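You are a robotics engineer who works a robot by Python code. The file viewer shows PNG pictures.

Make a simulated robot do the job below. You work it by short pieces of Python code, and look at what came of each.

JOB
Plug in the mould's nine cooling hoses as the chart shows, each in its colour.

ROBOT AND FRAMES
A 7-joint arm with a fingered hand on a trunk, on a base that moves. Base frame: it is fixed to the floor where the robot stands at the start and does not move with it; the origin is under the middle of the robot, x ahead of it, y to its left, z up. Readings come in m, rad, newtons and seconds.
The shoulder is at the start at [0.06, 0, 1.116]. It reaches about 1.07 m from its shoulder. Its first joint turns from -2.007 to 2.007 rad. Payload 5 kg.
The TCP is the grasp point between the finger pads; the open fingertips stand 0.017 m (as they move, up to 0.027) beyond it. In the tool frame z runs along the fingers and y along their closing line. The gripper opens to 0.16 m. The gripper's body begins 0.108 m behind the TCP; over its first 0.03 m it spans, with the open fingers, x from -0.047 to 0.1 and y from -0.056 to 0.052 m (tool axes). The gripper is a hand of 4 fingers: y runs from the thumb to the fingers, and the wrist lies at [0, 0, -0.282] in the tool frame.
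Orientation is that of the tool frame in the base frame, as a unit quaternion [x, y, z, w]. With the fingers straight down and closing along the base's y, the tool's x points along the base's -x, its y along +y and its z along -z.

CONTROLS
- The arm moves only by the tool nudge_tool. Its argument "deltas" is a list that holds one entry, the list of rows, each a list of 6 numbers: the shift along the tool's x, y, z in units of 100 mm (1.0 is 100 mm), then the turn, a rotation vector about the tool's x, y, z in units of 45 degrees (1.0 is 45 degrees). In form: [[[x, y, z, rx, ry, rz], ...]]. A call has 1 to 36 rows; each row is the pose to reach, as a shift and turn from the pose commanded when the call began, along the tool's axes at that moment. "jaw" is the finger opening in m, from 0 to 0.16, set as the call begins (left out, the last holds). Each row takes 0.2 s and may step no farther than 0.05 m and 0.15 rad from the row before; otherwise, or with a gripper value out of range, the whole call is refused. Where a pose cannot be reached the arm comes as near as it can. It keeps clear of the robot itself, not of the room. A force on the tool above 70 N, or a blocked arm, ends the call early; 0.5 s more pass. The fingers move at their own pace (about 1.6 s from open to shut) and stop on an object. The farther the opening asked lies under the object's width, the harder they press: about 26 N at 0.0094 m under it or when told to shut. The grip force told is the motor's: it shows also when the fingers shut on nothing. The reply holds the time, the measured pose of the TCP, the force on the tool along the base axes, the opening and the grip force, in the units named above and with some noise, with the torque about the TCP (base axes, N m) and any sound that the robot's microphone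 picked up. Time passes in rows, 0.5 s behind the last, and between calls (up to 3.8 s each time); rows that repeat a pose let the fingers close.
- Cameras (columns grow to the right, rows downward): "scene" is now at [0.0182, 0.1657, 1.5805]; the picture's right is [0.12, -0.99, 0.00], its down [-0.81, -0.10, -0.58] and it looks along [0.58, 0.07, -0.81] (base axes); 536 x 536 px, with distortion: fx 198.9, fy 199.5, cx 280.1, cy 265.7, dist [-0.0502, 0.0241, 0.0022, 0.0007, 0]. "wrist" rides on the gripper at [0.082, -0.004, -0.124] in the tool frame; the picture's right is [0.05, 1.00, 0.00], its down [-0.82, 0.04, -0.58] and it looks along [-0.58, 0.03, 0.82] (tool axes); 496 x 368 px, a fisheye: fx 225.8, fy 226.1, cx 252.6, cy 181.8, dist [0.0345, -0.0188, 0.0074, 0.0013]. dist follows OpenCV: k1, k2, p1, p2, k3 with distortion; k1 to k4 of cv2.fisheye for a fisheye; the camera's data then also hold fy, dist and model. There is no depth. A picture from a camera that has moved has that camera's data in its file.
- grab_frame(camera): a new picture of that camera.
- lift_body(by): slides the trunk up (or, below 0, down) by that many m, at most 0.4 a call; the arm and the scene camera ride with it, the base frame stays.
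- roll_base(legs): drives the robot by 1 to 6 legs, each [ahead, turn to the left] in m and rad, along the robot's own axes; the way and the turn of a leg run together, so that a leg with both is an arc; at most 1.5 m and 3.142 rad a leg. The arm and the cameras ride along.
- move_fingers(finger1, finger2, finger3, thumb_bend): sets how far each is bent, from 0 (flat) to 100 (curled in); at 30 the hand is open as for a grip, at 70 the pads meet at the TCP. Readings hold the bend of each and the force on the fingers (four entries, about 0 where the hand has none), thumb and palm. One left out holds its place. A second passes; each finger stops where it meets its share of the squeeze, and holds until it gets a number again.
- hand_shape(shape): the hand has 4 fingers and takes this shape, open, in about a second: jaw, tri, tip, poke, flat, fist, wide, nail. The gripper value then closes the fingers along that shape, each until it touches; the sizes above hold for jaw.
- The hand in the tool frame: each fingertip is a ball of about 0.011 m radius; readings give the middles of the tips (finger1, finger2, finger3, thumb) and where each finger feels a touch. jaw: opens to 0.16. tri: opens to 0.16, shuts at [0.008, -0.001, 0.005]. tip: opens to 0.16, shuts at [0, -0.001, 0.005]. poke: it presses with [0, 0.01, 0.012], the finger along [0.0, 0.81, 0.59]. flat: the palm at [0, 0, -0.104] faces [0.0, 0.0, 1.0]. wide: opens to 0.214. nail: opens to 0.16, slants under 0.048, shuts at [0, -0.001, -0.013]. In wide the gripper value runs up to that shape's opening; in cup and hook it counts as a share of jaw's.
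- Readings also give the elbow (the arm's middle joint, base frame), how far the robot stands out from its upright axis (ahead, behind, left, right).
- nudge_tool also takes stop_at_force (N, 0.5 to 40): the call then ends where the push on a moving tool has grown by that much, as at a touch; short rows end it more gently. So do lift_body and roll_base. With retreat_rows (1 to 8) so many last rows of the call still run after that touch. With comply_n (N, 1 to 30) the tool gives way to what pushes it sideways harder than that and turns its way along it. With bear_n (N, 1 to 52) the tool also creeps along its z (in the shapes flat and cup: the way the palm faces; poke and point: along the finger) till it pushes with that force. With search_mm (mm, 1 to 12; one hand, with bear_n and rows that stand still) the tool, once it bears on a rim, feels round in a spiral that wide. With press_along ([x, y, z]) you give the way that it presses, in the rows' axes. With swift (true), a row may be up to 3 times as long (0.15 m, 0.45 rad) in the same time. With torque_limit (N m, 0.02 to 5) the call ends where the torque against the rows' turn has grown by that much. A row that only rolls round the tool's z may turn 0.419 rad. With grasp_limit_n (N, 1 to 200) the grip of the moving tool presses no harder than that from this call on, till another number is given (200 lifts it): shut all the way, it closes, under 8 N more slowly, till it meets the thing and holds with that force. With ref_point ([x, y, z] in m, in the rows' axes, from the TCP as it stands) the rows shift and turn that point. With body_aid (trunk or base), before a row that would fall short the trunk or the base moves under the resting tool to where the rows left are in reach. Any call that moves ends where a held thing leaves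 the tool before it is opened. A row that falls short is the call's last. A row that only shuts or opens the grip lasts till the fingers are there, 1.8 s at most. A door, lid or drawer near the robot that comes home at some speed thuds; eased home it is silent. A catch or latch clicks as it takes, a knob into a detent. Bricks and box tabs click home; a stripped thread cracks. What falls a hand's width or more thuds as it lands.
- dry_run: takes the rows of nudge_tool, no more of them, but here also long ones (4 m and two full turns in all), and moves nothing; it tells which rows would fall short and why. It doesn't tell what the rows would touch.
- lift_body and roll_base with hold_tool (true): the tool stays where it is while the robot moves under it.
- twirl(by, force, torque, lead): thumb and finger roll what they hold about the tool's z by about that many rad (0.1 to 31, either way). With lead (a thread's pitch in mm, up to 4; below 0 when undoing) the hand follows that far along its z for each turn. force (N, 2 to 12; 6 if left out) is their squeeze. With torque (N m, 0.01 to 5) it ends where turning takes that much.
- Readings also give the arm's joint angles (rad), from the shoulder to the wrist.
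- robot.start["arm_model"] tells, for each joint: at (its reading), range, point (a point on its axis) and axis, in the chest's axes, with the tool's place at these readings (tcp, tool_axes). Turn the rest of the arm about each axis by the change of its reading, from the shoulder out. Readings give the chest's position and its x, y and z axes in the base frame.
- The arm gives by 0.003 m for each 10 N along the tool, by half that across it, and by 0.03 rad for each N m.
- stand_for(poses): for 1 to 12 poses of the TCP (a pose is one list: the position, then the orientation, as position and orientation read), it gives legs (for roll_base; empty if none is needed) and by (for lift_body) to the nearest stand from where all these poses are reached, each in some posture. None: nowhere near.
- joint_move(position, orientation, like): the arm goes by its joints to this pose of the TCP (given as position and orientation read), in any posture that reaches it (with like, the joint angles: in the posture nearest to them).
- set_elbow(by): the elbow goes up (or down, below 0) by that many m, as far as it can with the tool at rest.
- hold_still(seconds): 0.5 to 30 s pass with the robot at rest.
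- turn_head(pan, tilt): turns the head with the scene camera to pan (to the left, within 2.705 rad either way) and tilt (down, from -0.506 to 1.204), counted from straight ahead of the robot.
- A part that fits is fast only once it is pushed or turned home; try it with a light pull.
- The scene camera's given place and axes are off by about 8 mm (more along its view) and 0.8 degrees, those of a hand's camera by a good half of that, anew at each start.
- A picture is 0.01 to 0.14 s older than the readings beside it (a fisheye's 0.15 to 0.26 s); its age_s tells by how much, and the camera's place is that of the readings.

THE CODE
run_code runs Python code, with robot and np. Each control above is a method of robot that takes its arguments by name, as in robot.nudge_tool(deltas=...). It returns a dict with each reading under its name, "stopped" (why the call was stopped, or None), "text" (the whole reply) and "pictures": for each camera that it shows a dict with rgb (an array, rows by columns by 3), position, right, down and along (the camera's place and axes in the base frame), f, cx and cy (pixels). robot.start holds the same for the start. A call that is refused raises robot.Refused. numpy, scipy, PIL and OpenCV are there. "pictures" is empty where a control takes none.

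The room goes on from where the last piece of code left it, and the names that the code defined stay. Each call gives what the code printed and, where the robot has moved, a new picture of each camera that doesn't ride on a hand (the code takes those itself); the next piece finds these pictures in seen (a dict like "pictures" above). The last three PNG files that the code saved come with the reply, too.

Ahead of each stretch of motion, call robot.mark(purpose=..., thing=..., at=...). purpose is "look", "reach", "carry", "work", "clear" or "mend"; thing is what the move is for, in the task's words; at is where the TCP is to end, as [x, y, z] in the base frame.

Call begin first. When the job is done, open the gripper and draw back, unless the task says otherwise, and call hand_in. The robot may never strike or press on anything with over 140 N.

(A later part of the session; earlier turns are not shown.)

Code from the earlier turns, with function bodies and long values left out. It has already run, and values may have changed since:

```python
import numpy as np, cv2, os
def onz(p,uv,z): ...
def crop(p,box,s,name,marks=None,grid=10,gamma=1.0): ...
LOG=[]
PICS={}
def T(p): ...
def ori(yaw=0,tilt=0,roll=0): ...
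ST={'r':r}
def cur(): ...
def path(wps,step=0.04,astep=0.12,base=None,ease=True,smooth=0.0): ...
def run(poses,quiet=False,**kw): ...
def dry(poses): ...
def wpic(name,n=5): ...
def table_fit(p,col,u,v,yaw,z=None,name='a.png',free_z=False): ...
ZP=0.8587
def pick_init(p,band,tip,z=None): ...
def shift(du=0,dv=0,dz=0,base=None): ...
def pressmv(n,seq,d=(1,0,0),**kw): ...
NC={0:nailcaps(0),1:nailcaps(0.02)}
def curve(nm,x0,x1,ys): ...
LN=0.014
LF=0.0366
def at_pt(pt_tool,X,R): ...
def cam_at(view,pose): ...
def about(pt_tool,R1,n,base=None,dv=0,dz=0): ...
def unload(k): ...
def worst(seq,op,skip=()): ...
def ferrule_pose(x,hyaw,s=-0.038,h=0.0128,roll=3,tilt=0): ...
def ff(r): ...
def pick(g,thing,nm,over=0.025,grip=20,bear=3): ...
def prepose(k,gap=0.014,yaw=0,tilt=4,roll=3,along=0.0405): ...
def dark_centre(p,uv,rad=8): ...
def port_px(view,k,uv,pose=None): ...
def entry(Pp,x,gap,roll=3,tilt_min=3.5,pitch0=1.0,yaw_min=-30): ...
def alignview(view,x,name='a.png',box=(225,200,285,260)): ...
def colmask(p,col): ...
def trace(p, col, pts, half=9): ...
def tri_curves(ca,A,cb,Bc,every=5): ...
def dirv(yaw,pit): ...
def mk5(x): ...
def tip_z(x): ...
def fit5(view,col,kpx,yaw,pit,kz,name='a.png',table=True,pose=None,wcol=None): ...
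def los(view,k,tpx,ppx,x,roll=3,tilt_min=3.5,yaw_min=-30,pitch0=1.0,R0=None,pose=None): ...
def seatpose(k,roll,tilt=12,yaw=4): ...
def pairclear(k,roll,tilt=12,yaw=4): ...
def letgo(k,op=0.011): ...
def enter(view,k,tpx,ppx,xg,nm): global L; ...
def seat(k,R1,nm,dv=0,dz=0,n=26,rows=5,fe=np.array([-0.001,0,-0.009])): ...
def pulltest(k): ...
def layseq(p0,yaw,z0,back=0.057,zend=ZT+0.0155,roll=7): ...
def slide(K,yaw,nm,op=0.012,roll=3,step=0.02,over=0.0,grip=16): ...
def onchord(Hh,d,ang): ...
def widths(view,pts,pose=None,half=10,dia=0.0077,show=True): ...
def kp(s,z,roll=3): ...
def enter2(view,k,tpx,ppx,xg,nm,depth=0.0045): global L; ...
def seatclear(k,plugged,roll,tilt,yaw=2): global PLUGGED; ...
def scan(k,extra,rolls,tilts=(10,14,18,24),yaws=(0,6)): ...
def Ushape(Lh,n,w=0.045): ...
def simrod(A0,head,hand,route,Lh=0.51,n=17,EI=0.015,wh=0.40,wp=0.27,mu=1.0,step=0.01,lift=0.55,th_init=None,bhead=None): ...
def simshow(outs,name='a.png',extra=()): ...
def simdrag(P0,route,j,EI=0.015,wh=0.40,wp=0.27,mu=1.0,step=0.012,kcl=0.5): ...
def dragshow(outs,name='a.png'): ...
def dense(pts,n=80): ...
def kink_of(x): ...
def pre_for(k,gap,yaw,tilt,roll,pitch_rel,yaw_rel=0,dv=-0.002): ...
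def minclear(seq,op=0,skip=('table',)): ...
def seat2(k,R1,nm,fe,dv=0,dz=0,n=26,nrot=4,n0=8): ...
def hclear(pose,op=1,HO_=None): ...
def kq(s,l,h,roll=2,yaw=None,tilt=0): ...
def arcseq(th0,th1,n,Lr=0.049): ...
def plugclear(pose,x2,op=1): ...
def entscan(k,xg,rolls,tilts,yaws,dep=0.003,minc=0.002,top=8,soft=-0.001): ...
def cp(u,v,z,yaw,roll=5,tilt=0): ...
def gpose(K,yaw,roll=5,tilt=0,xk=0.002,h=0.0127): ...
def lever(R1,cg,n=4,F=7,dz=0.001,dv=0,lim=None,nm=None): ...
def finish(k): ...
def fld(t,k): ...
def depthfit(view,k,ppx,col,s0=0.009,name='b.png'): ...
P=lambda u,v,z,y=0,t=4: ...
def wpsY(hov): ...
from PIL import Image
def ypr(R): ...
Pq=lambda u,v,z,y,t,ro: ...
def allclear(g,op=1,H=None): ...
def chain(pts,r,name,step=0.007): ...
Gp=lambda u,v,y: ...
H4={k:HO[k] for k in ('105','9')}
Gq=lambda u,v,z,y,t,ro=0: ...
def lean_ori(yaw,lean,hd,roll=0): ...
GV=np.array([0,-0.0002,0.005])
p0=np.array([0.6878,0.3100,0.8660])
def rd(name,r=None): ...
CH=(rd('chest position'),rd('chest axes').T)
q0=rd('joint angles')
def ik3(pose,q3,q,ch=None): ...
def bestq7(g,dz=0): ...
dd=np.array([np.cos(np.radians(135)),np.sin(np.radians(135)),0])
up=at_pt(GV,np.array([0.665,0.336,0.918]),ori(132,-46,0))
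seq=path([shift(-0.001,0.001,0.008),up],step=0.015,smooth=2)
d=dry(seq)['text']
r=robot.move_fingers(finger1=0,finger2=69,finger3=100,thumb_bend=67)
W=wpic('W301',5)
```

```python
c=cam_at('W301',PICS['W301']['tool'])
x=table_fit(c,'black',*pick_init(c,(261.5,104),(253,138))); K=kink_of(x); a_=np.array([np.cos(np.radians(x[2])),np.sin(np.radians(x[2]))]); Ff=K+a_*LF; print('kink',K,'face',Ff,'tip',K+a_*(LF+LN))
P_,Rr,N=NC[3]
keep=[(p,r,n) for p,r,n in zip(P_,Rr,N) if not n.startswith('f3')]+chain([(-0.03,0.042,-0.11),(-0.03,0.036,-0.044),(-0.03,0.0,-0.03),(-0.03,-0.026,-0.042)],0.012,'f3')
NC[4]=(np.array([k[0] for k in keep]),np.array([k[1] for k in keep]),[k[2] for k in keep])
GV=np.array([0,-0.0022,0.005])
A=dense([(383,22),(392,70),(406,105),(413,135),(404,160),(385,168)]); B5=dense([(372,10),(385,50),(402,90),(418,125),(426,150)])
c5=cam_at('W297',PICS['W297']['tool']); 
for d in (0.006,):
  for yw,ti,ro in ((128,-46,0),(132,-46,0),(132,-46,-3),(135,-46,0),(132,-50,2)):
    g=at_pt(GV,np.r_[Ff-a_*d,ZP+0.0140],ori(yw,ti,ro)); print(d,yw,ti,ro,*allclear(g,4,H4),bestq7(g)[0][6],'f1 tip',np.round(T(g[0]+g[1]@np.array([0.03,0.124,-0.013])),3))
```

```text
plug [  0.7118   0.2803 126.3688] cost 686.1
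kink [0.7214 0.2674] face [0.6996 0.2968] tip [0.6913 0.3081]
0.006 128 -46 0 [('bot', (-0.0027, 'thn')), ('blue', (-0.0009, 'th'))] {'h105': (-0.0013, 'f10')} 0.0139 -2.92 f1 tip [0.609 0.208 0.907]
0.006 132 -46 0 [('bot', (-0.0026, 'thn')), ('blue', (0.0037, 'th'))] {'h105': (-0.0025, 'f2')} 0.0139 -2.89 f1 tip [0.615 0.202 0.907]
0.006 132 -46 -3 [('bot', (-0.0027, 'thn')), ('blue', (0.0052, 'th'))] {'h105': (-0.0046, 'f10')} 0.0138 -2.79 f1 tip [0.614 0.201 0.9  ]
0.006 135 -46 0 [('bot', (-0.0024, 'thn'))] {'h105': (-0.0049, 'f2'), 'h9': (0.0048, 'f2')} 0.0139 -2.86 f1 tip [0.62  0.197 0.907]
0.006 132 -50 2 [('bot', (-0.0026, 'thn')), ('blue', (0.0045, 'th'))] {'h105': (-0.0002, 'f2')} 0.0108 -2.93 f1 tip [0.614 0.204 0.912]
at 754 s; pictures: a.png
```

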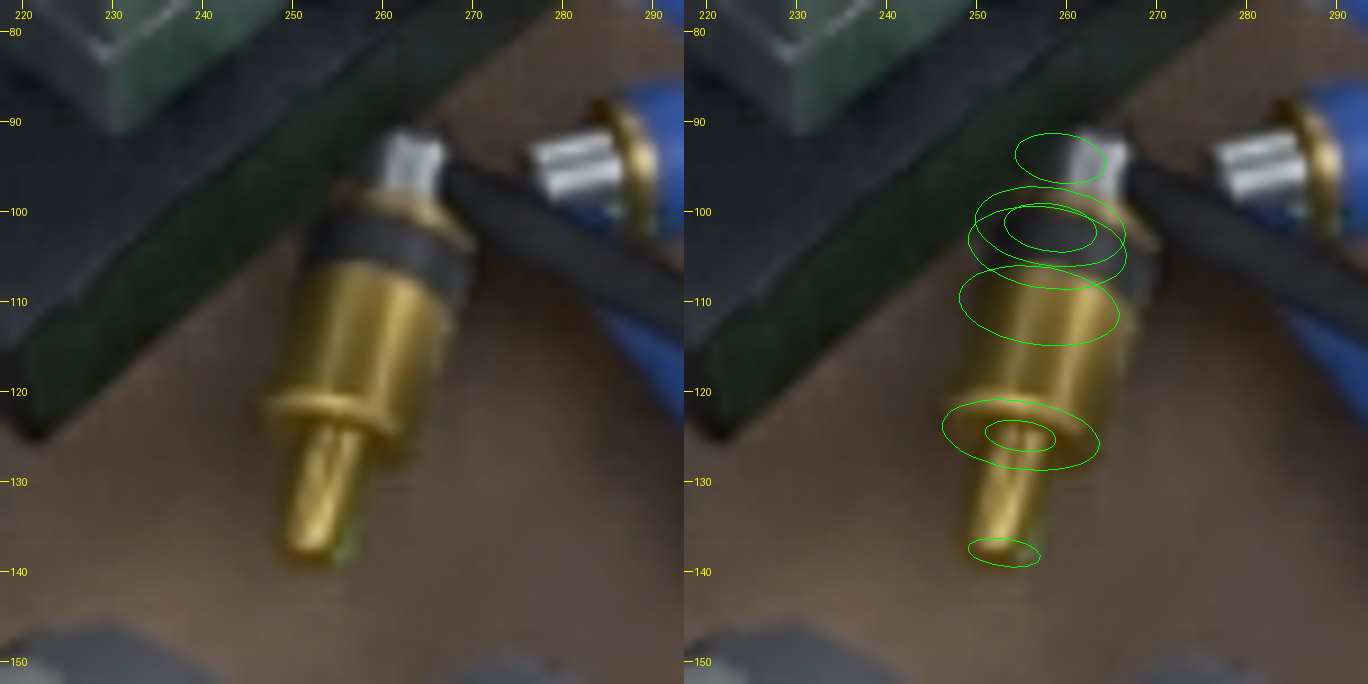

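```python
Kk=T(onz(c,(262.5,94),ZP)); Ff=T(onz(c,(255.3,125),ZP)); a_=(Ff-Kk)[:2]/np.linalg.norm((Ff-Kk)[:2]); print(Kk,Ff,np.degrees(np.arctan2(a_[1],a_[0])))
r=robot.move_fingers(finger2=70,thumb_bend=69); ST['r']=r; LOG.append(r['text']); print(r['bend'],r['fingertips'])
t=np.array(r['fingertips']); GV=np.array([0,(t[1,1]+t[3,1])/2+0.0008,0.005]); half=(t[1,1]-t[3,1])/2; hc=np.sqrt(0.0207**2-half**2); print(GV,half,hc)
gt=at_pt(GV,np.r_[Ff[:2]-a_*0.0055,ZP+hc],ori(130,-46,0.5))
robot.mark(purpose='mend',thing='black hose, dropped plug for port 3',at=[float(x) for x in gt[0]])
seq=path([shift(-0.008,0.010,0.035,base=gt),shift(-0.001,0.001,0.016,base=gt),shift(0,0,0.005,base=gt)],step=0.012,smooth=2)
print([allclear(s,4,H4)[0][0] for s in seq[-4:]],dry(seq)['text'][:60])
r=run(seq,stop_at_force=4,grasp_limit_n=14); ff(r); print(r['bend'])
W=wpic('W302',5); crop(W,(215,110,295,200),9,'a.png',grid=5,gamma=0.6); Image.fromarray(W['rgb']).resize((992,736),Image.LANCZOS).save('c.png')
print('groove',T(cur()[0]+cur()[1]@GV))
```

```text
[0.7191 0.2649 0.8587] [0.6993 0.2966 0.8587] 121.96050887893828
[3.0, 70.0, 75.0, 69.0] [[0.0301, 0.122, -0.0115], [-0.0008, 0.0117, 0.0061], [-0.0306, -0.007, 0.0046], [-0.0001, -0.0146, 0.0042]]
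[ 0.     -0.0006  0.005 ] 0.01315 0.015986478661669055
[('blue', (0.0071, 'th')), ('blue', (0.0035, 'th')), ('blue', (0.0014, 'th')), ('bot', (0.0003, 'thn'))] every row is in reach
fingertips at the last pose, as now be
   (ended 0.0079 m, 0.021 rad off the last row)
t 759.4 uvz [0.6935 0.2994 0.8829] F(uvz) [-0.3  0.7  3.1] Tq [-0.07  0.02 -0.02] gap 0.1309 grip 1.6 stop stopped in row 8: the force on the tool changed by as much as was asked; the commanded pose now lies on the row's line, as far along as the tool got
   q [-1.021, 1.227, 0.262, 1.087, -1.6, 1.47, -2.894] elbow [0.357 0.205 1.302] chest z 1.2092
   >> touch: [-, [-0.0054, 0.0098, 0.0189], -, -]
   >> joints allow a turn about the tool's z of: [5.934, 0.0]
   >> stops so far: 1, the hardest at 97 N
   >> stopped in row 8: the force on the tool changed by as much as was asked; the commanded pose now lies on the row's line, as far along as the tool got
   [-0.2649  0.6556  3.1   ] ['finger forces: [0.1, 2.8, 0.1, 0.1, 0.0, 0.0]'] ['touch: [-, [-0.0054, 0.0098, 0.0189], -, -]'] []
[0.0, 69.0, 87.0, 69.0]
groove [0.6964 0.2971 0.8795]
at 760 s; pictures: scene, a.png, c.png
```

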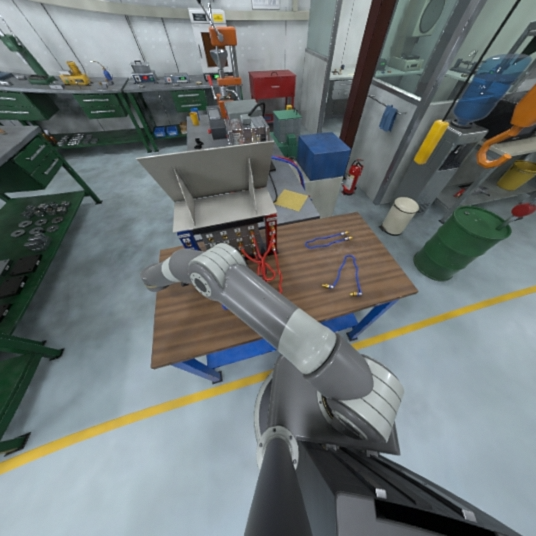

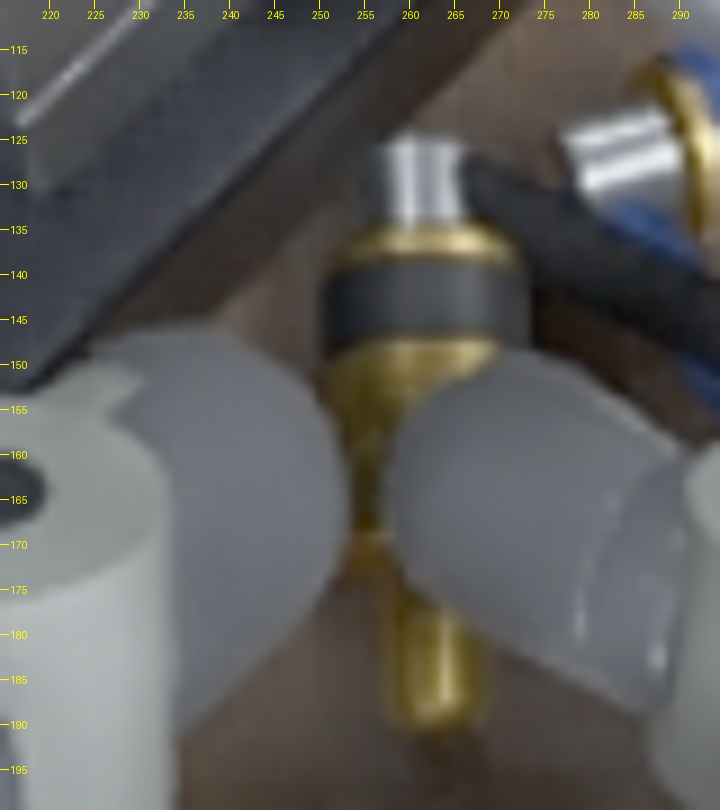

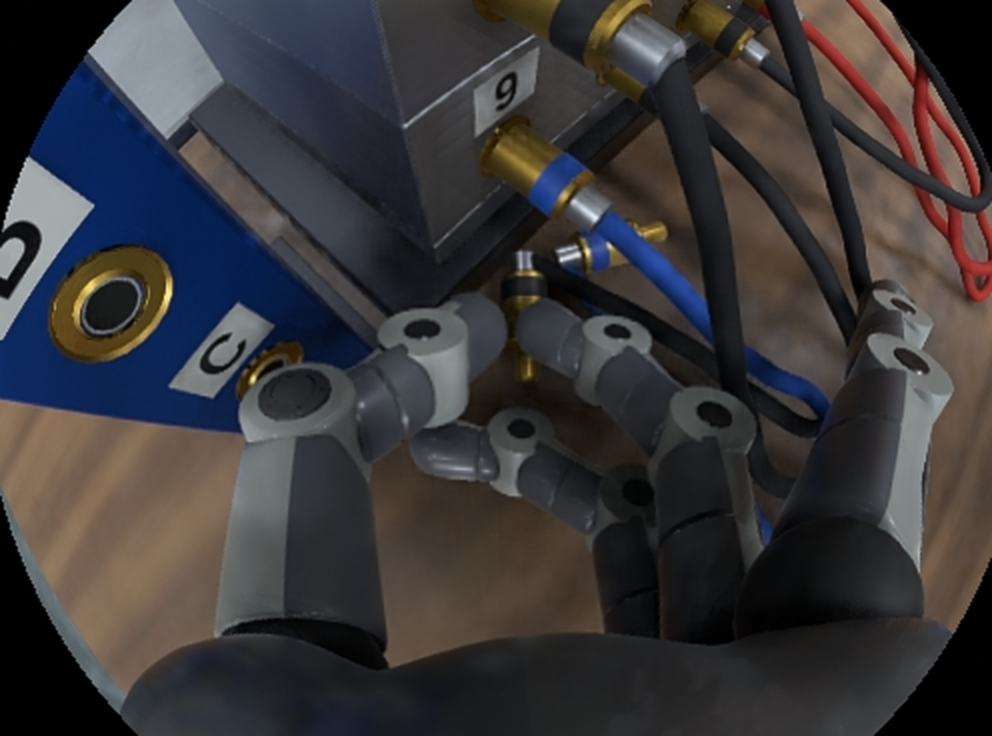

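```python
off=T(ST['cmd'][0])-T(cur()[0]); print(off)
dx=np.array([-0.0014,-0.0064])
seq=[shift(0,0,0.0025),shift(*(dx*0.6),0.003),shift(*dx,0.002),shift(*dx,-0.001),shift(*dx,-0.004),shift(*dx,-0.007),shift(*dx,-0.009)]
r=run(seq,stop_at_force=6); ff(r); print(r['bend'])
W=wpic('W303',5); crop(W,(215,110,295,200),9,'a.png',grid=5,gamma=0.6)
print('groove',T(cur()[0]+cur()[1]@GV))
```

```text
[0. 0. 0.]
t 761.4 uvz [0.6935 0.2915 0.8764] F(uvz) [-0.5 -1.3  2.3] Tq [-0.1   0.11 -0.05] gap 0.1304 grip 1.3 stop None
   q [-1.014, 1.229, 0.257, 1.107, -1.6, 1.452, -2.873] elbow [0.358 0.204 1.305] chest z 1.2092
   >> touch: [-, [-0.0044, 0.0062, 0.0119], -, -]
   >> joints allow a turn about the tool's z of: [5.934, 0.0]
   >> stops so far: 1, the hardest at 97 N
   [-0.547  -1.2887  2.3   ] ['finger forces: [0.1, 2.3, 0.0, 0.1, 0.1, 0.1]'] ['touch: [-, [-0.0044, 0.0062, 0.0119], -, -]'] []
[0.0, 69.0, 94.0, 69.0]
groove [0.6964 0.2891 0.873 ]
at 762 s; pictures: scene, a.png
```

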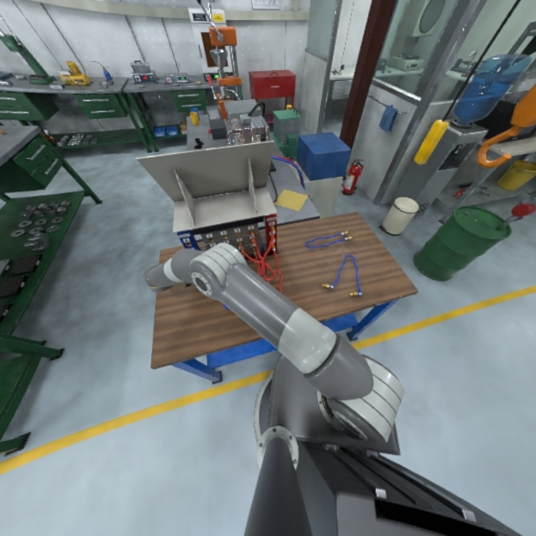

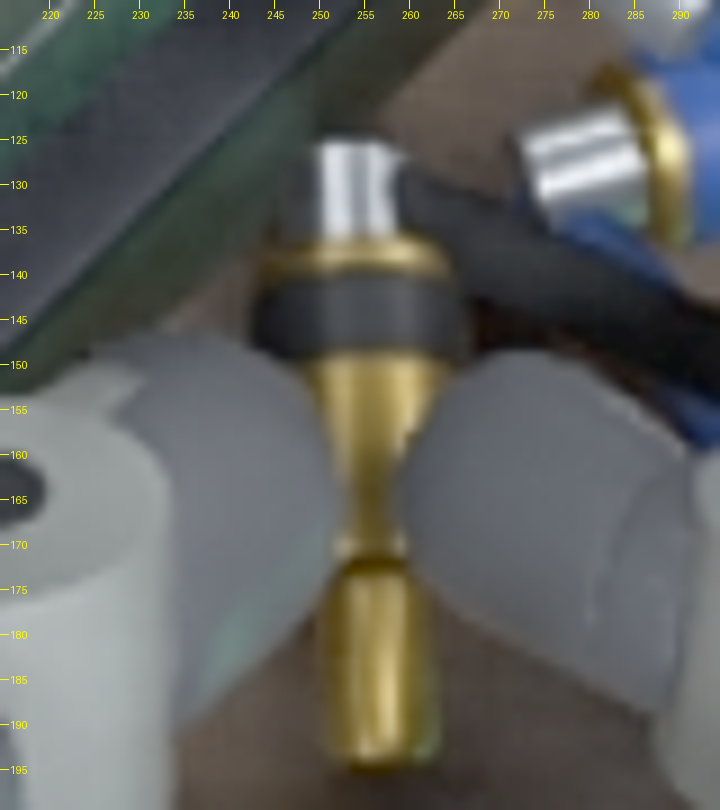

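```python
s=shift(-0.0004,-0.0004,-0.0008)
e=shift(-0.024,0.027,0,base=s)
seq=[s,s,s]+path([e],base=s,step=0.005); print(dry(seq)['text'][:80])
robot.mark(purpose='mend',thing='black hose, slide the dropped plug into the open',at=[float(x) for x in Gq(0.615,0.40,0.873,55,25,2)[0]])
r=pressmv(5,seq,d=(0,0,-1)); ff(r); print(r['bend'],r['fingertips'])
W=wpic('W304',5); crop(W,(215,110,295,200),9,'a.png',grid=5,gamma=0.6); Image.fromarray(W['rgb']).resize((992,736),Image.LANCZOS).save('c.png')
print('groove',T(cur()[0]+cur()[1]@GV))
```

```text
every row is in reach
fingertips at the last pose, as now bent (base frame): [[0
   (ended 0.0184 m, 0.002 rad off the last row)
t 763.8 uvz [0.6802 0.3062 0.874 ] F(uvz) [-0.3  0.7 -0.4] Tq [-0.04  0.02 -0.05] gap 0.1304 grip 0.1 stop stopped in row 10: the held thing left the tool; the commanded pose is now the measured one
   q [-1.044, 1.232, 0.257, 1.108, -1.593, 1.466, -2.855] elbow [0.353 0.209 1.304] chest z 1.2091
   >> joints allow a turn about the tool's z of: [5.76, 0.0]
   >> stops so far: 1, the hardest at 97 N
   >> stopped in row 10: the held thing left the tool; the commanded pose is now the measured one
   [-0.2649  0.6556 -0.4   ] ['finger forces: [0.0, 0.0, 0.0, 0.0, 0.0, 0.1]'] [] []
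[0.0, 70.0, 100.0, 69.0] [[0.03, 0.1268, -0.0165], [0.0, 0.0108, 0.0063], [-0.0297, -0.0245, -0.0529], [0.0003, -0.0136, 0.0038]]
groove [0.6831 0.3038 0.8706]
at 764 s; pictures: scene, a.png, c.png
```

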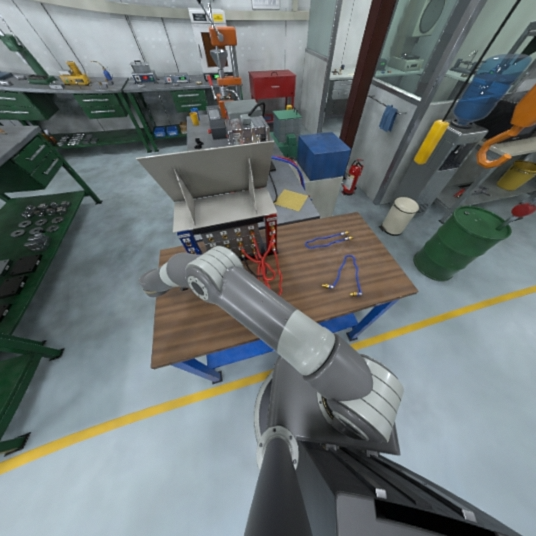

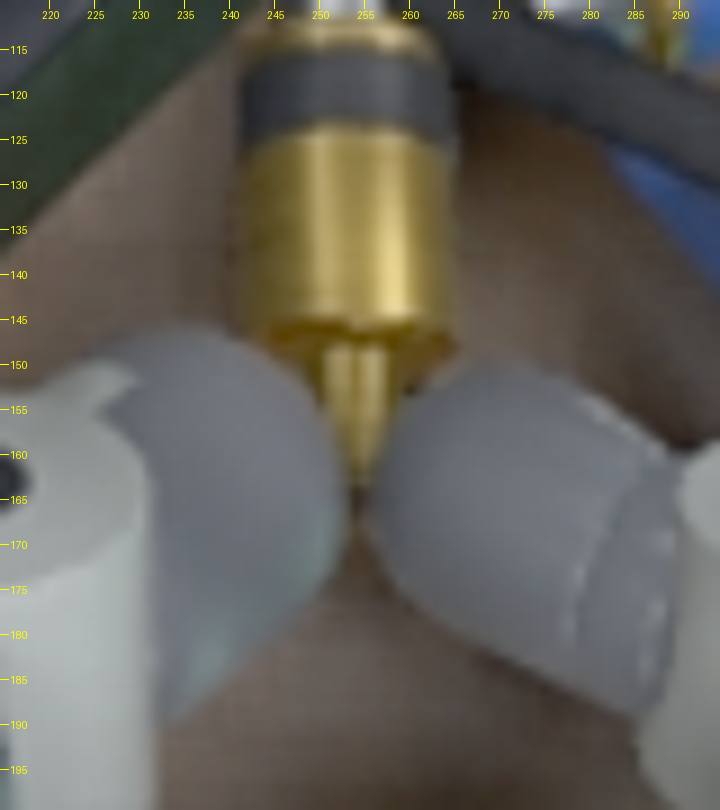

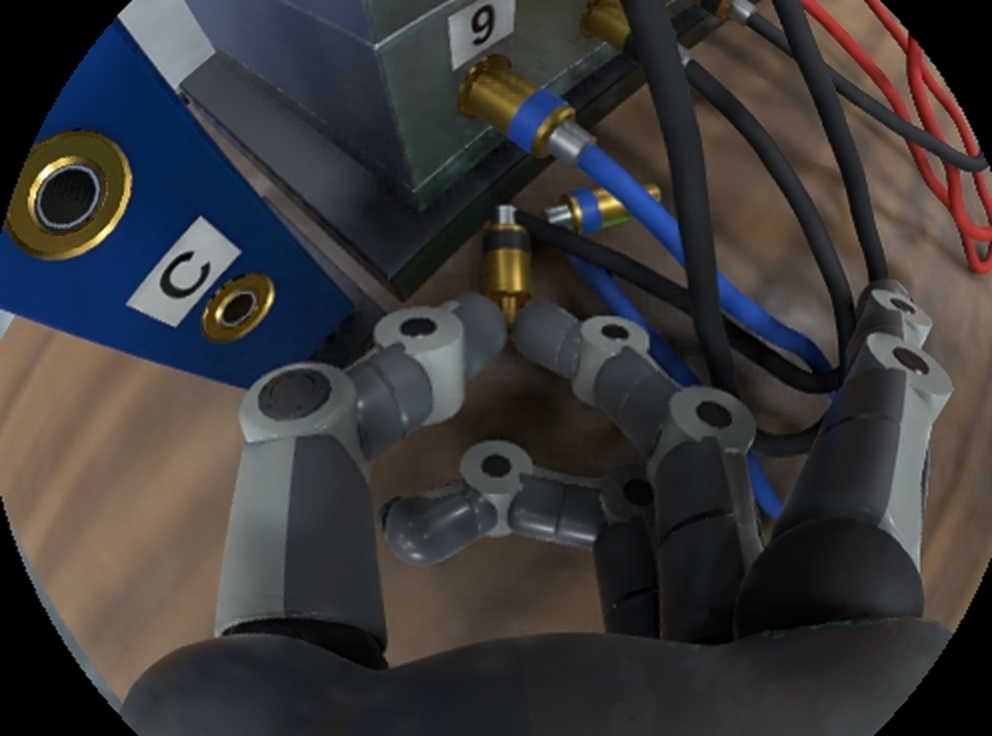

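```python
c=cam_at('W304',PICS['W304']['tool'])
Kk=T(onz(c,(252.5,106),ZP)); Ff=T(onz(c,(253.7,149),ZP)); a_=(Ff-Kk)[:2]/np.linalg.norm((Ff-Kk)[:2]); print(Kk,Ff,np.degrees(np.arctan2(a_[1],a_[0])))
r=robot.move_fingers(finger2=68,thumb_bend=68); ST['r']=r; LOG.append(r['text']); print(r['bend'],r['fingertips'])
t=np.array(r['fingertips']); GV=np.array([0,(t[1,1]+t[3,1])/2+0.0008,0.005]); half=(t[1,1]-t[3,1])/2; hc=np.sqrt(0.0207**2-half**2); print(GV,half,hc)
gt=at_pt(GV,np.r_[Ff[:2]-a_*0.011,ZP+hc],ori(131,-46,0.5)); print(T(gt[0]+gt[1]@GV),*allclear(gt,4,H4))
robot.mark(purpose='mend',thing='black hose, dropped plug for port 3',at=[float(x) for x in gt[0]])
seq=path([shift(0.002,-0.002,0.009),shift(0,0,0.007,base=gt),shift(0,0,0.0035,base=gt)],step=0.006,smooth=1.5)
r=run(seq,stop_at_force=5); ff(r); print(r['bend'])
W=wpic('W305',5); crop(W,(215,110,295,210),8,'a.png',grid=5,gamma=0.6)
print('groove',T(cur()[0]+cur()[1]@GV))
```

```text
[0.7187 0.2643 0.8587] [0.6936 0.291  0.8587] 133.14230959702422
[0.0, 68.0, 100.0, 67.0] [[0.03, 0.1268, -0.0165], [0.0002, 0.0138, 0.0062], [-0.0297, -0.0245, -0.0529], [0.0001, -0.0167, 0.0037]]
[ 0.     -0.0006  0.005 ] 0.01525 0.013997410474798544
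[0.7011 0.283  0.8727] [('bot', (-0.0017, 'thn')), ('blue', (0.0032, 'th'))] {'h105': (-0.0077, 'f2'), 'h9': (0.001, 'f2')} 0.0139
t 767.1 uvz [0.6984 0.2867 0.8814] F(uvz) [-3.4  2.2  4.1] Tq [-0.08 -0.    0.02] gap 0.131 grip 2.5 stop None
   q [-1.004, 1.213, 0.251, 1.121, -1.583, 1.433, -2.897] elbow [0.357 0.198 1.307] chest z 1.2095
   >> touch: [-, -, -, [0.0088, -0.0213, 0.0138]]
   >> joints allow a turn about the tool's z of: [5.934, 0.0]
   >> stops so far: 1, the hardest at 97 N
   [-3.4085  2.2073  4.1   ] ['finger forces: [0.0, 0.0, 0.0, 0.0, 4.5, 0.0]'] ['touch: [-, -, -, [0.0088, -0.0213, 0.0138]]'] []
[0.0, 68.0, 100.0, 69.0]
groove [0.7013 0.2844 0.8779]
at 767 s; pictures: scene, a.png
```

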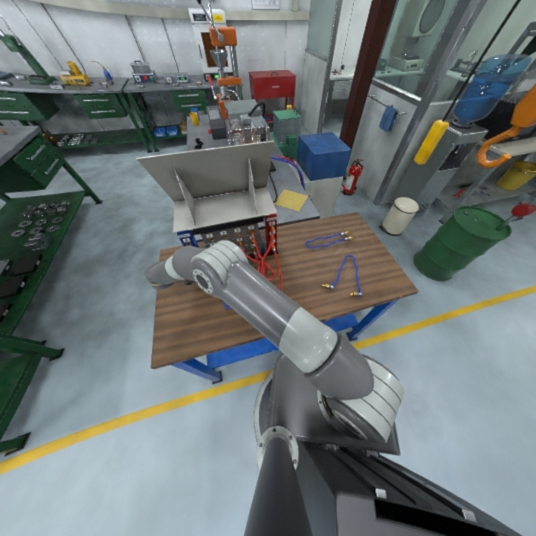

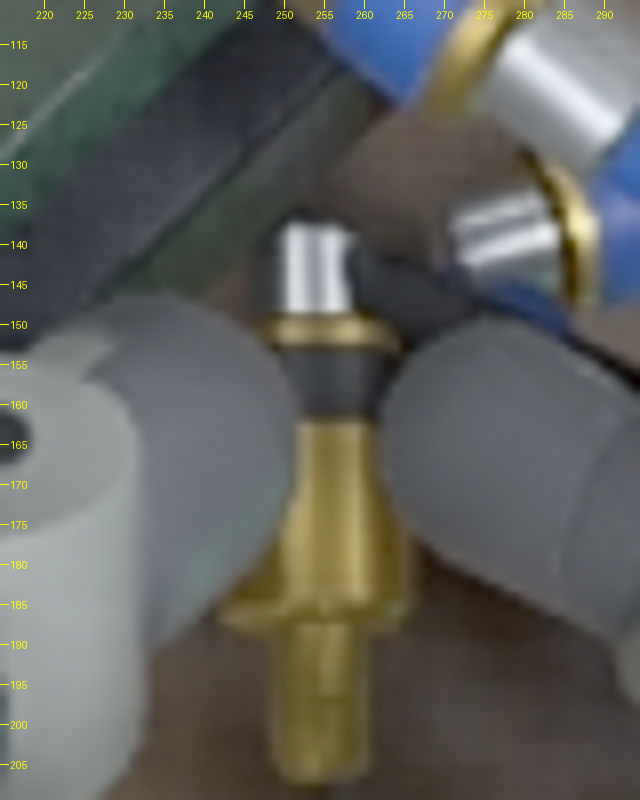

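```python
seq=[shift(-0.0015,0.0015,0.0005),shift(-0.0025,0.0023,-0.001),shift(-0.0025,0.0023,-0.003),shift(-0.0025,0.0023,-0.005),shift(-0.0025,0.0023,-0.0065),shift(-0.0025,0.0023,-0.0065)]
r=run(seq,stop_at_force=8); ff(r); print(r['bend'])
W=wpic('W306',5); crop(W,(215,110,295,210),8,'a.png',grid=5,gamma=0.6)
print('groove',T(cur()[0]+cur()[1]@GV))
```

```text
t 768.8 uvz [0.6957 0.2883 0.875 ] F(uvz) [-0.5  0.1  2.9] Tq [-0.15  0.1   0.02] gap 0.1317 grip 0.9 stop None
   q [-1.009, 1.223, 0.248, 1.114, -1.583, 1.431, -2.892] elbow [0.357 0.198 1.307] chest z 1.2095
   >> touch: [-, [-0.0053, 0.0065, 0.0097], -, [0.0022, -0.0185, 0.0106]]
   >> joints allow a turn about the tool's z of: [5.934, 0.0]
   >> stops so far: 1, the hardest at 97 N
   [-0.4993  0.1033  2.9   ] ['finger forces: [0.0, 1.0, 0.0, 0.0, 1.5, 0.0]'] ['touch: [-, [-0.0053, 0.0065, 0.0097], -, [0.0022, -0.0185, 0.0106]]'] []
[0.0, 68.0, 100.0, 69.0]
groove [0.6985 0.286  0.8715]
at 769 s; pictures: scene, a.png
```

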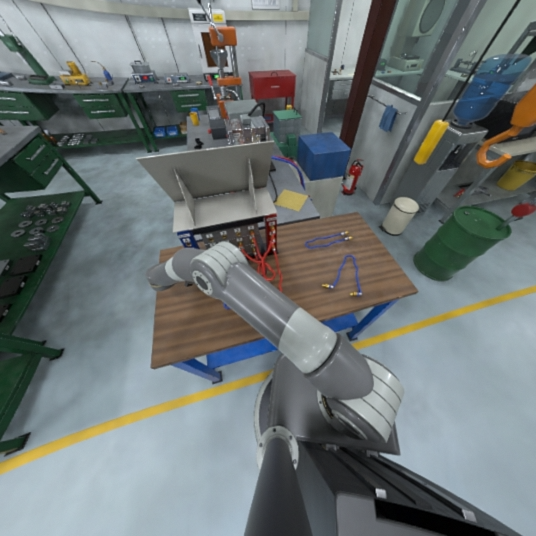

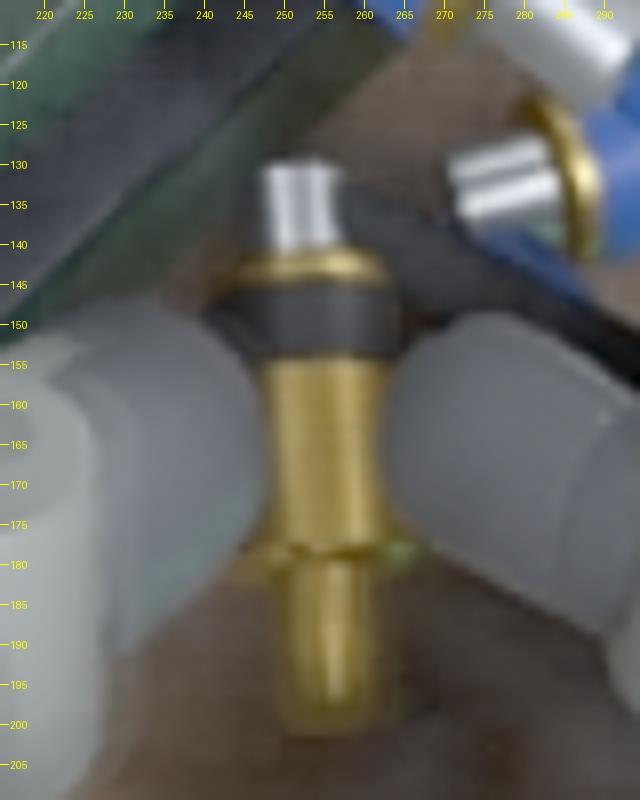

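```python
s=shift(-0.0005,0.0003,-0.0008)
e=shift(-0.025,0.025,0,base=s)
seq=[s,s]+path([e],base=s,step=0.005); print(dry(seq)['text'][:30])
robot.mark(purpose='mend',thing='black hose, slide the dropped plug into the open',at=[float(x) for x in Gq(0.615,0.40,0.873,55,25,2)[0]])
r=pressmv(5,seq,d=(0,0,-1)); ff(r); print(r['bend'],r['fingertips'])
W=wpic('W307',5); crop(W,(215,110,295,210),8,'a.png',grid=5,gamma=0.6); Image.fromarray(W['rgb']).resize((992,736),Image.LANCZOS).save('c.png')
print('groove',T(cur()[0]+cur()[1]@GV))
```

```text
every row is in reach
fingerti
   (ended 0.0023 m, 0.006 rad off the last row)
t 772.1 uvz [0.6709 0.3132 0.8702] F(uvz) [1.6 0.2 3.2] Tq [-0.03  0.01  0.04] gap 0.1336 grip 2.3 stop None
   q [-1.059, 1.229, 0.25, 1.117, -1.574, 1.459, -2.866] elbow [0.349 0.218 1.306] chest z 1.2095
   >> touch: [-, [-0.0031, 0.009, 0.0108], -, [-0.0036, -0.0077, 0.0112]]
   >> joints allow a turn about the tool's z of: [5.76, 0.0]
   >> stops so far: 1, the hardest at 97 N
   [1.6013 0.1894 3.2   ] ['finger forces: [0.0, 1.1, 0.1, 0.0, 2.3, 0.0]'] ['touch: [-, [-0.0031, 0.009, 0.0108], -, [-0.0036, -0.0077, 0.0112]]'] []
[0.0, 66.0, 100.0, 69.0] [[0.0302, 0.1264, -0.0161], [-0.0003, 0.017, 0.0079], [-0.0297, -0.0245, -0.0529], [0.0005, -0.0173, 0.0051]]
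groove [0.6738 0.3109 0.8667]
at 772 s; pictures: scene, a.png, c.png
```

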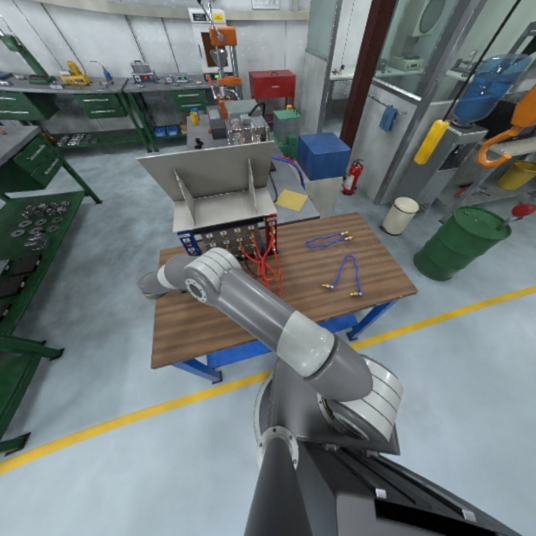

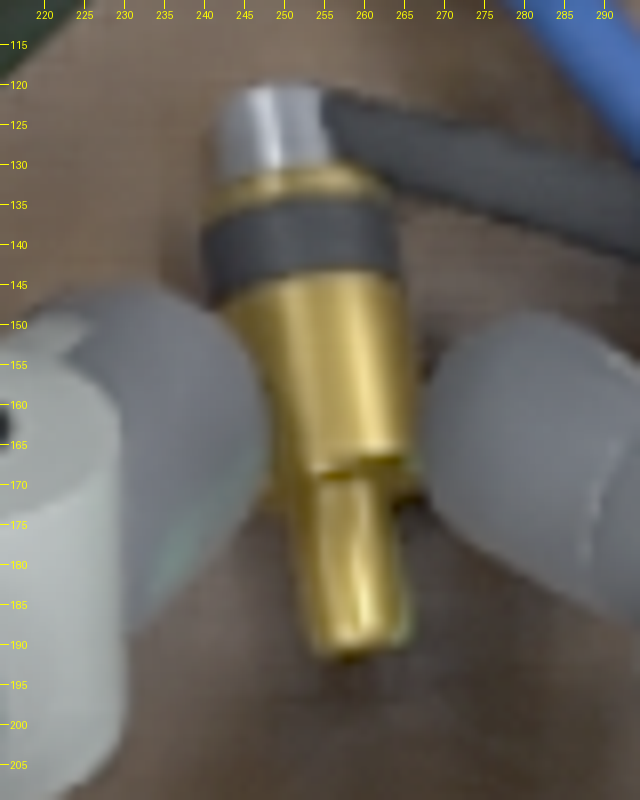

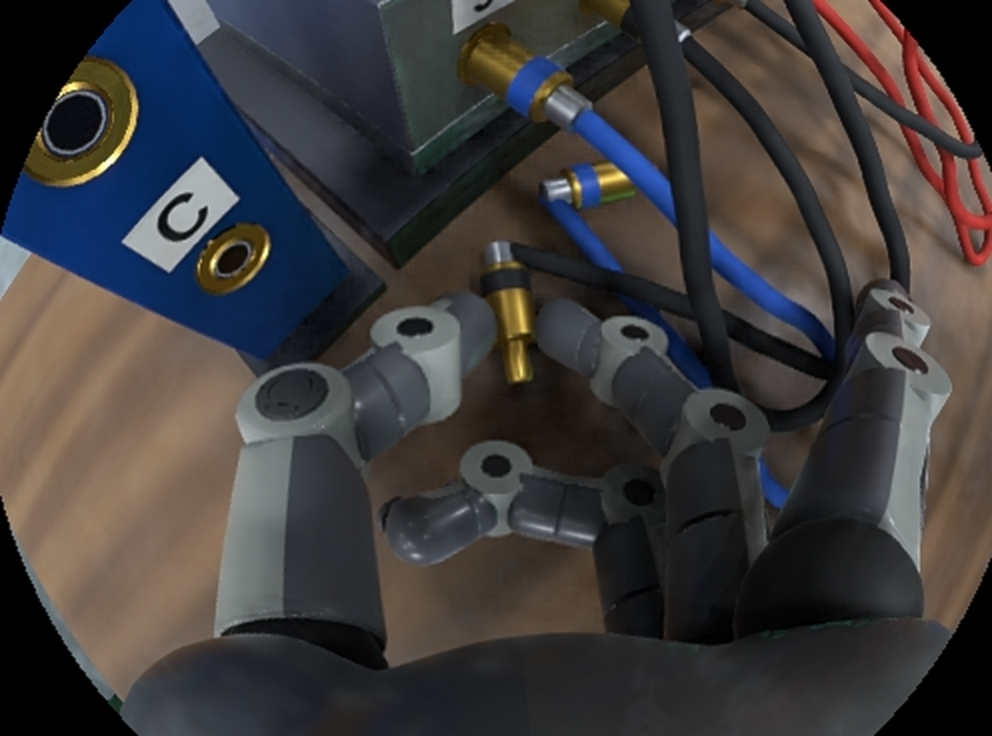

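```python
r=robot.move_fingers(finger2=63,thumb_bend=64); ST['r']=r; LOG.append(r['text']); print(r['bend'],r['fingertips']); ff(r)
W=wpic('W308',5); crop(W,(215,110,295,210),8,'a.png',grid=5,gamma=0.6)
print('groove',T(cur()[0]+cur()[1]@GV))
```

```text
[0.0, 63.0, 100.0, 64.0] [[0.0302, 0.1264, -0.0161], [-0.0008, 0.0238, 0.0071], [-0.0297, -0.0245, -0.0529], [-0.0002, -0.0254, 0.0039]]
   [ 0.3013  0.198  -0.5   ] ['finger forces: [0.0, 0.0, 0.0, 0.0, 0.0, 0.0]'] [] []
groove [0.6743 0.3106 0.866 ]
at 773 s; pictures: scene, a.png
```

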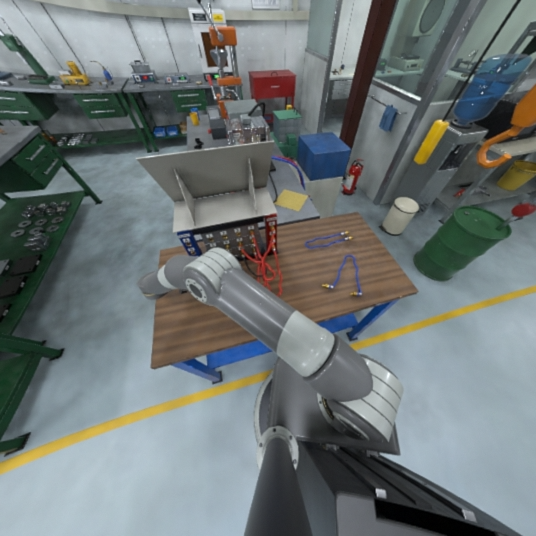

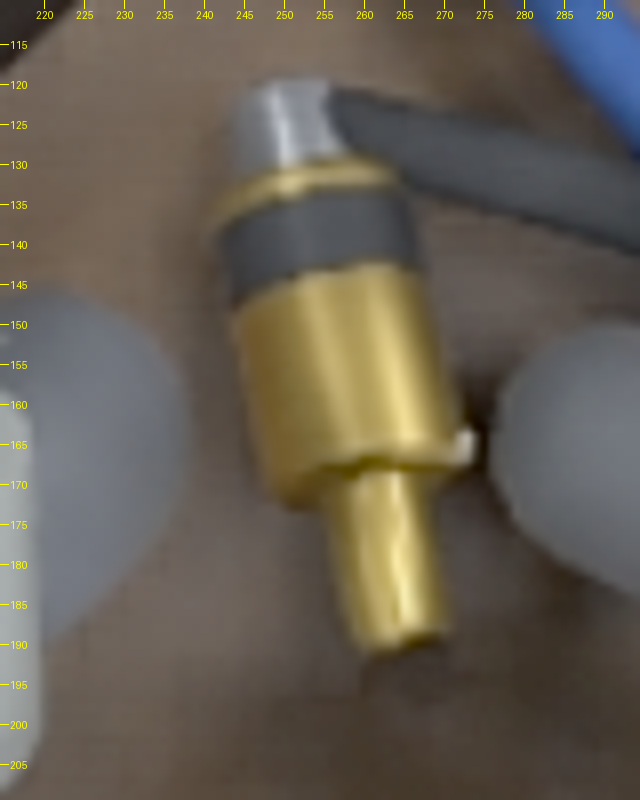

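```python
c=cam_at('W308',PICS['W308']['tool'])
Kk=T(onz(c,(250.3,123.5),ZP)); Ff=T(onz(c,(260.5,170),ZP)); a_=(Ff-Kk)[:2]/np.linalg.norm((Ff-Kk)[:2]); print(Kk,Ff,np.degrees(np.arctan2(a_[1],a_[0])))
off=T(ST['cmd'][0])-T(cur()[0]); print(off)
gt=at_pt(GV,np.r_[Ff[:2]-a_*0.0125,0.8645],ori(135,-45,0)); print(T(gt[0]+gt[1]@GV),*allclear(gt,4,H4))
robot.mark(purpose='mend',thing='black hose, dropped plug for port 3',at=[float(x) for x in gt[0]])
seq=path([shift(0,0,0.002,base=gt)],step=0.005)+[gt]
r=run(seq,stop_at_force=5,grasp_limit_n=14); ff(r)
W=wpic('W309',4); crop(W,(215,110,295,220),7,'b.png',grid=5,gamma=0.6)
print('groove',T(cur()[0]+cur()[1]@GV))
```

```text
[0.6994 0.2861 0.8587] [0.6698 0.3075 0.8587] 144.14531040233203
[-0.0005  0.0003  0.0007]
[0.6799 0.3001 0.8645] [('bbase', (0.0167, 'th'))] {'h105': (-0.0031, 'f10'), 'h9': (0.0158, 'f11')} 0.0065
t 774.6 uvz [0.6756 0.3022 0.8686] F(uvz) [-0.5  0.4  1.9] Tq [-0.03 -0.05 -0.18] gap 0.1414 grip 0.5 stop None
   q [-1.019, 1.187, 0.264, 1.21, -1.592, 1.368, -2.826] elbow [0.354 0.199 1.32 ] chest z 1.2097
   >> touch: [-, -, -, [-0.0081, -0.0282, 0.0191]]
   >> joints allow a turn about the tool's z of: [5.76, -0.175]
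   >> stops so far: 1, the hardest at 97 N
   [-0.4742  0.4185  1.9   ] ['finger forces: [0.1, 0.0, 0.0, 0.0, 1.6, 0.0]'] ['touch: [-, -, -, [-0.0081, -0.0282, 0.0191]]'] []
groove [0.6785 0.3001 0.8651]
at 775 s; pictures: scene, b.png
```

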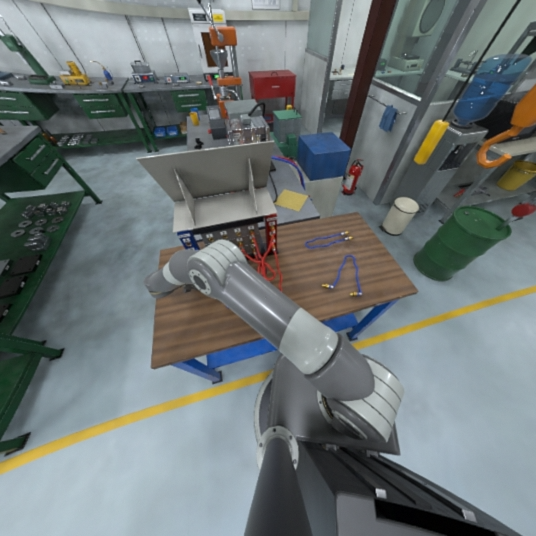

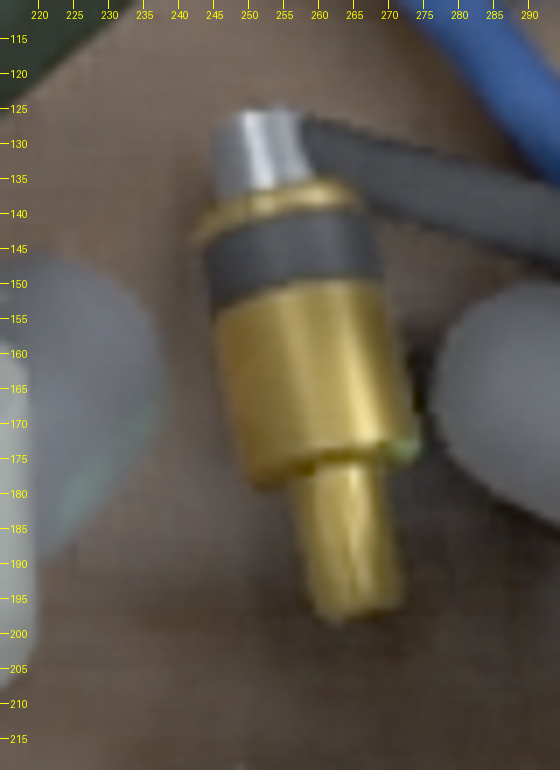

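```python
c=cam_at('W309',PICS['W309']['tool'])
Kk=T(onz(c,(251.7,129),ZP)); Ff=T(onz(c,(262,176.5),ZP)); a_=(Ff-Kk)[:2]/np.linalg.norm((Ff-Kk)[:2]); gv=T(cur()[0]+cur()[1]@GV)
print(Kk,Ff,np.degrees(np.arctan2(a_[1],a_[0])),'d',(Ff-gv)[:2]@a_,'lat',np.cross(a_,(gv-Ff)[:2]))
```

```text
[0.7005 0.28   0.8587] [0.67   0.2995 0.8587] 147.3781434318528 d 0.006858477178919505 lat -0.005055180646404433
at 775 s; pictures: none, as the robot has not moved
```

```python
r=robot.move_fingers(finger2=74,thumb_bend=74); ST['r']=r; LOG.append(r['text']); print(r['bend'],r['fingertips'],r['grasp_force']); ff(r)
W=wpic('W310',4); crop(W,(215,110,295,220),7,'b.png',grid=5,gamma=0.6)
print('groove',T(cur()[0]+cur()[1]@GV))
```

```text
[0.0, 68.0, 100.0, 66.0] [[0.0309, 0.1274, -0.0171], [-0.0002, 0.0162, 0.0033], [-0.0297, -0.0245, -0.0529], [-0.0007, -0.019, 0.0042]] 3.8
   [-0.7529  1.2973  2.3   ] ['finger forces: [0.0, 2.7, 0.0, 0.1, 4.6, 0.1]'] ['touch: [-, [-0.0041, 0.0083, 0.0069], -, [-0.0046, -0.015, 0.013]]'] []
groove [0.6793 0.3001 0.8649]
at 776 s; pictures: scene, b.png
```

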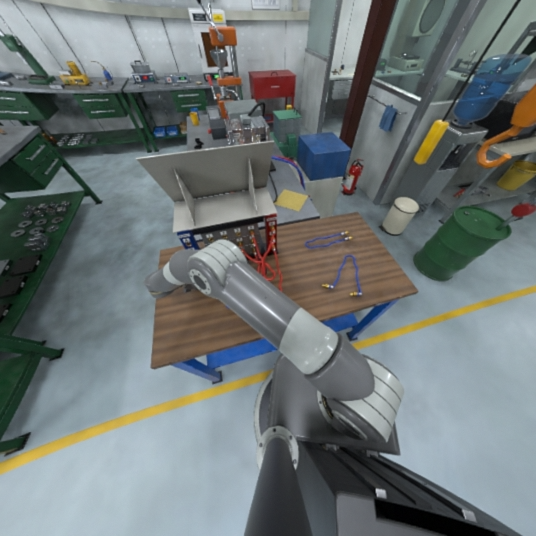

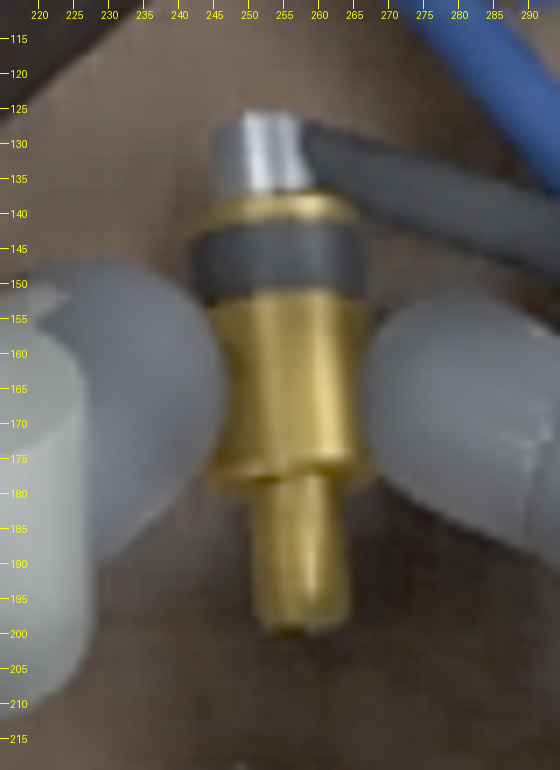

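```python
ST['cmd']=(cur()[0],ST['cmd'][1])
s=shift(0,0,0.0003)
out1=at_pt(GV,np.array([0.640,0.348,0.8665]),ori(130,-43,0))
seq=[s,s,s]+path([out1],base=s,step=0.008); print(dry(seq)['text'][:30])
robot.mark(purpose='mend',thing='black hose, draw the dropped plug into the open',at=[float(x) for x in Gq(0.615,0.39,0.867,55,30,2)[0]])
r=run(seq); ff(r); print(r['bend'],r['fingertips'])
W=wpic('W311',4); crop(W,(215,110,295,220),7,'b.png',grid=5,gamma=0.6); Image.fromarray(W['rgb']).resize((992,736),Image.LANCZOS).save('c.png')
print('groove',T(cur()[0]+cur()[1]@GV))
```

```text
every row is in reach
fingerti
t 778.4 uvz [0.6433 0.3476 0.8708] F(uvz) [ 8.9 -3.8  5.2] Tq [-0.36  0.61  1.13] gap 0.1241 grip 2.8 stop None
   q [-1.094, 1.223, 0.279, 1.1, -1.527, 1.48, -2.897] elbow [0.337 0.225 1.304] chest z 1.2097
   >> touch: [-, [-0.0038, 0.0082, 0.0076], -, [-0.0032, -0.0076, 0.0092]]
   >> joints allow a turn about the tool's z of: [5.934, 0.0]
   >> stops so far: 1, the hardest at 97 N
   [ 8.9289 -3.7901  5.2   ] ['finger forces: [0.0, 2.8, 0.1, 0.1, 3.0, 0.1]'] ['touch: [-, [-0.0038, 0.0082, 0.0076], -, [-0.0032, -0.0076, 0.0092]]'] []
[7.0, 68.0, 100.0, 67.0] [[0.0304, 0.1179, -0.0097], [-0.0003, 0.0149, 0.0039], [-0.0297, -0.0245, -0.0529], [-0.0003, -0.0172, 0.0041]]
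groove [0.6459 0.3454 0.8671]
at 778 s; pictures: scene, b.png, c.png
```

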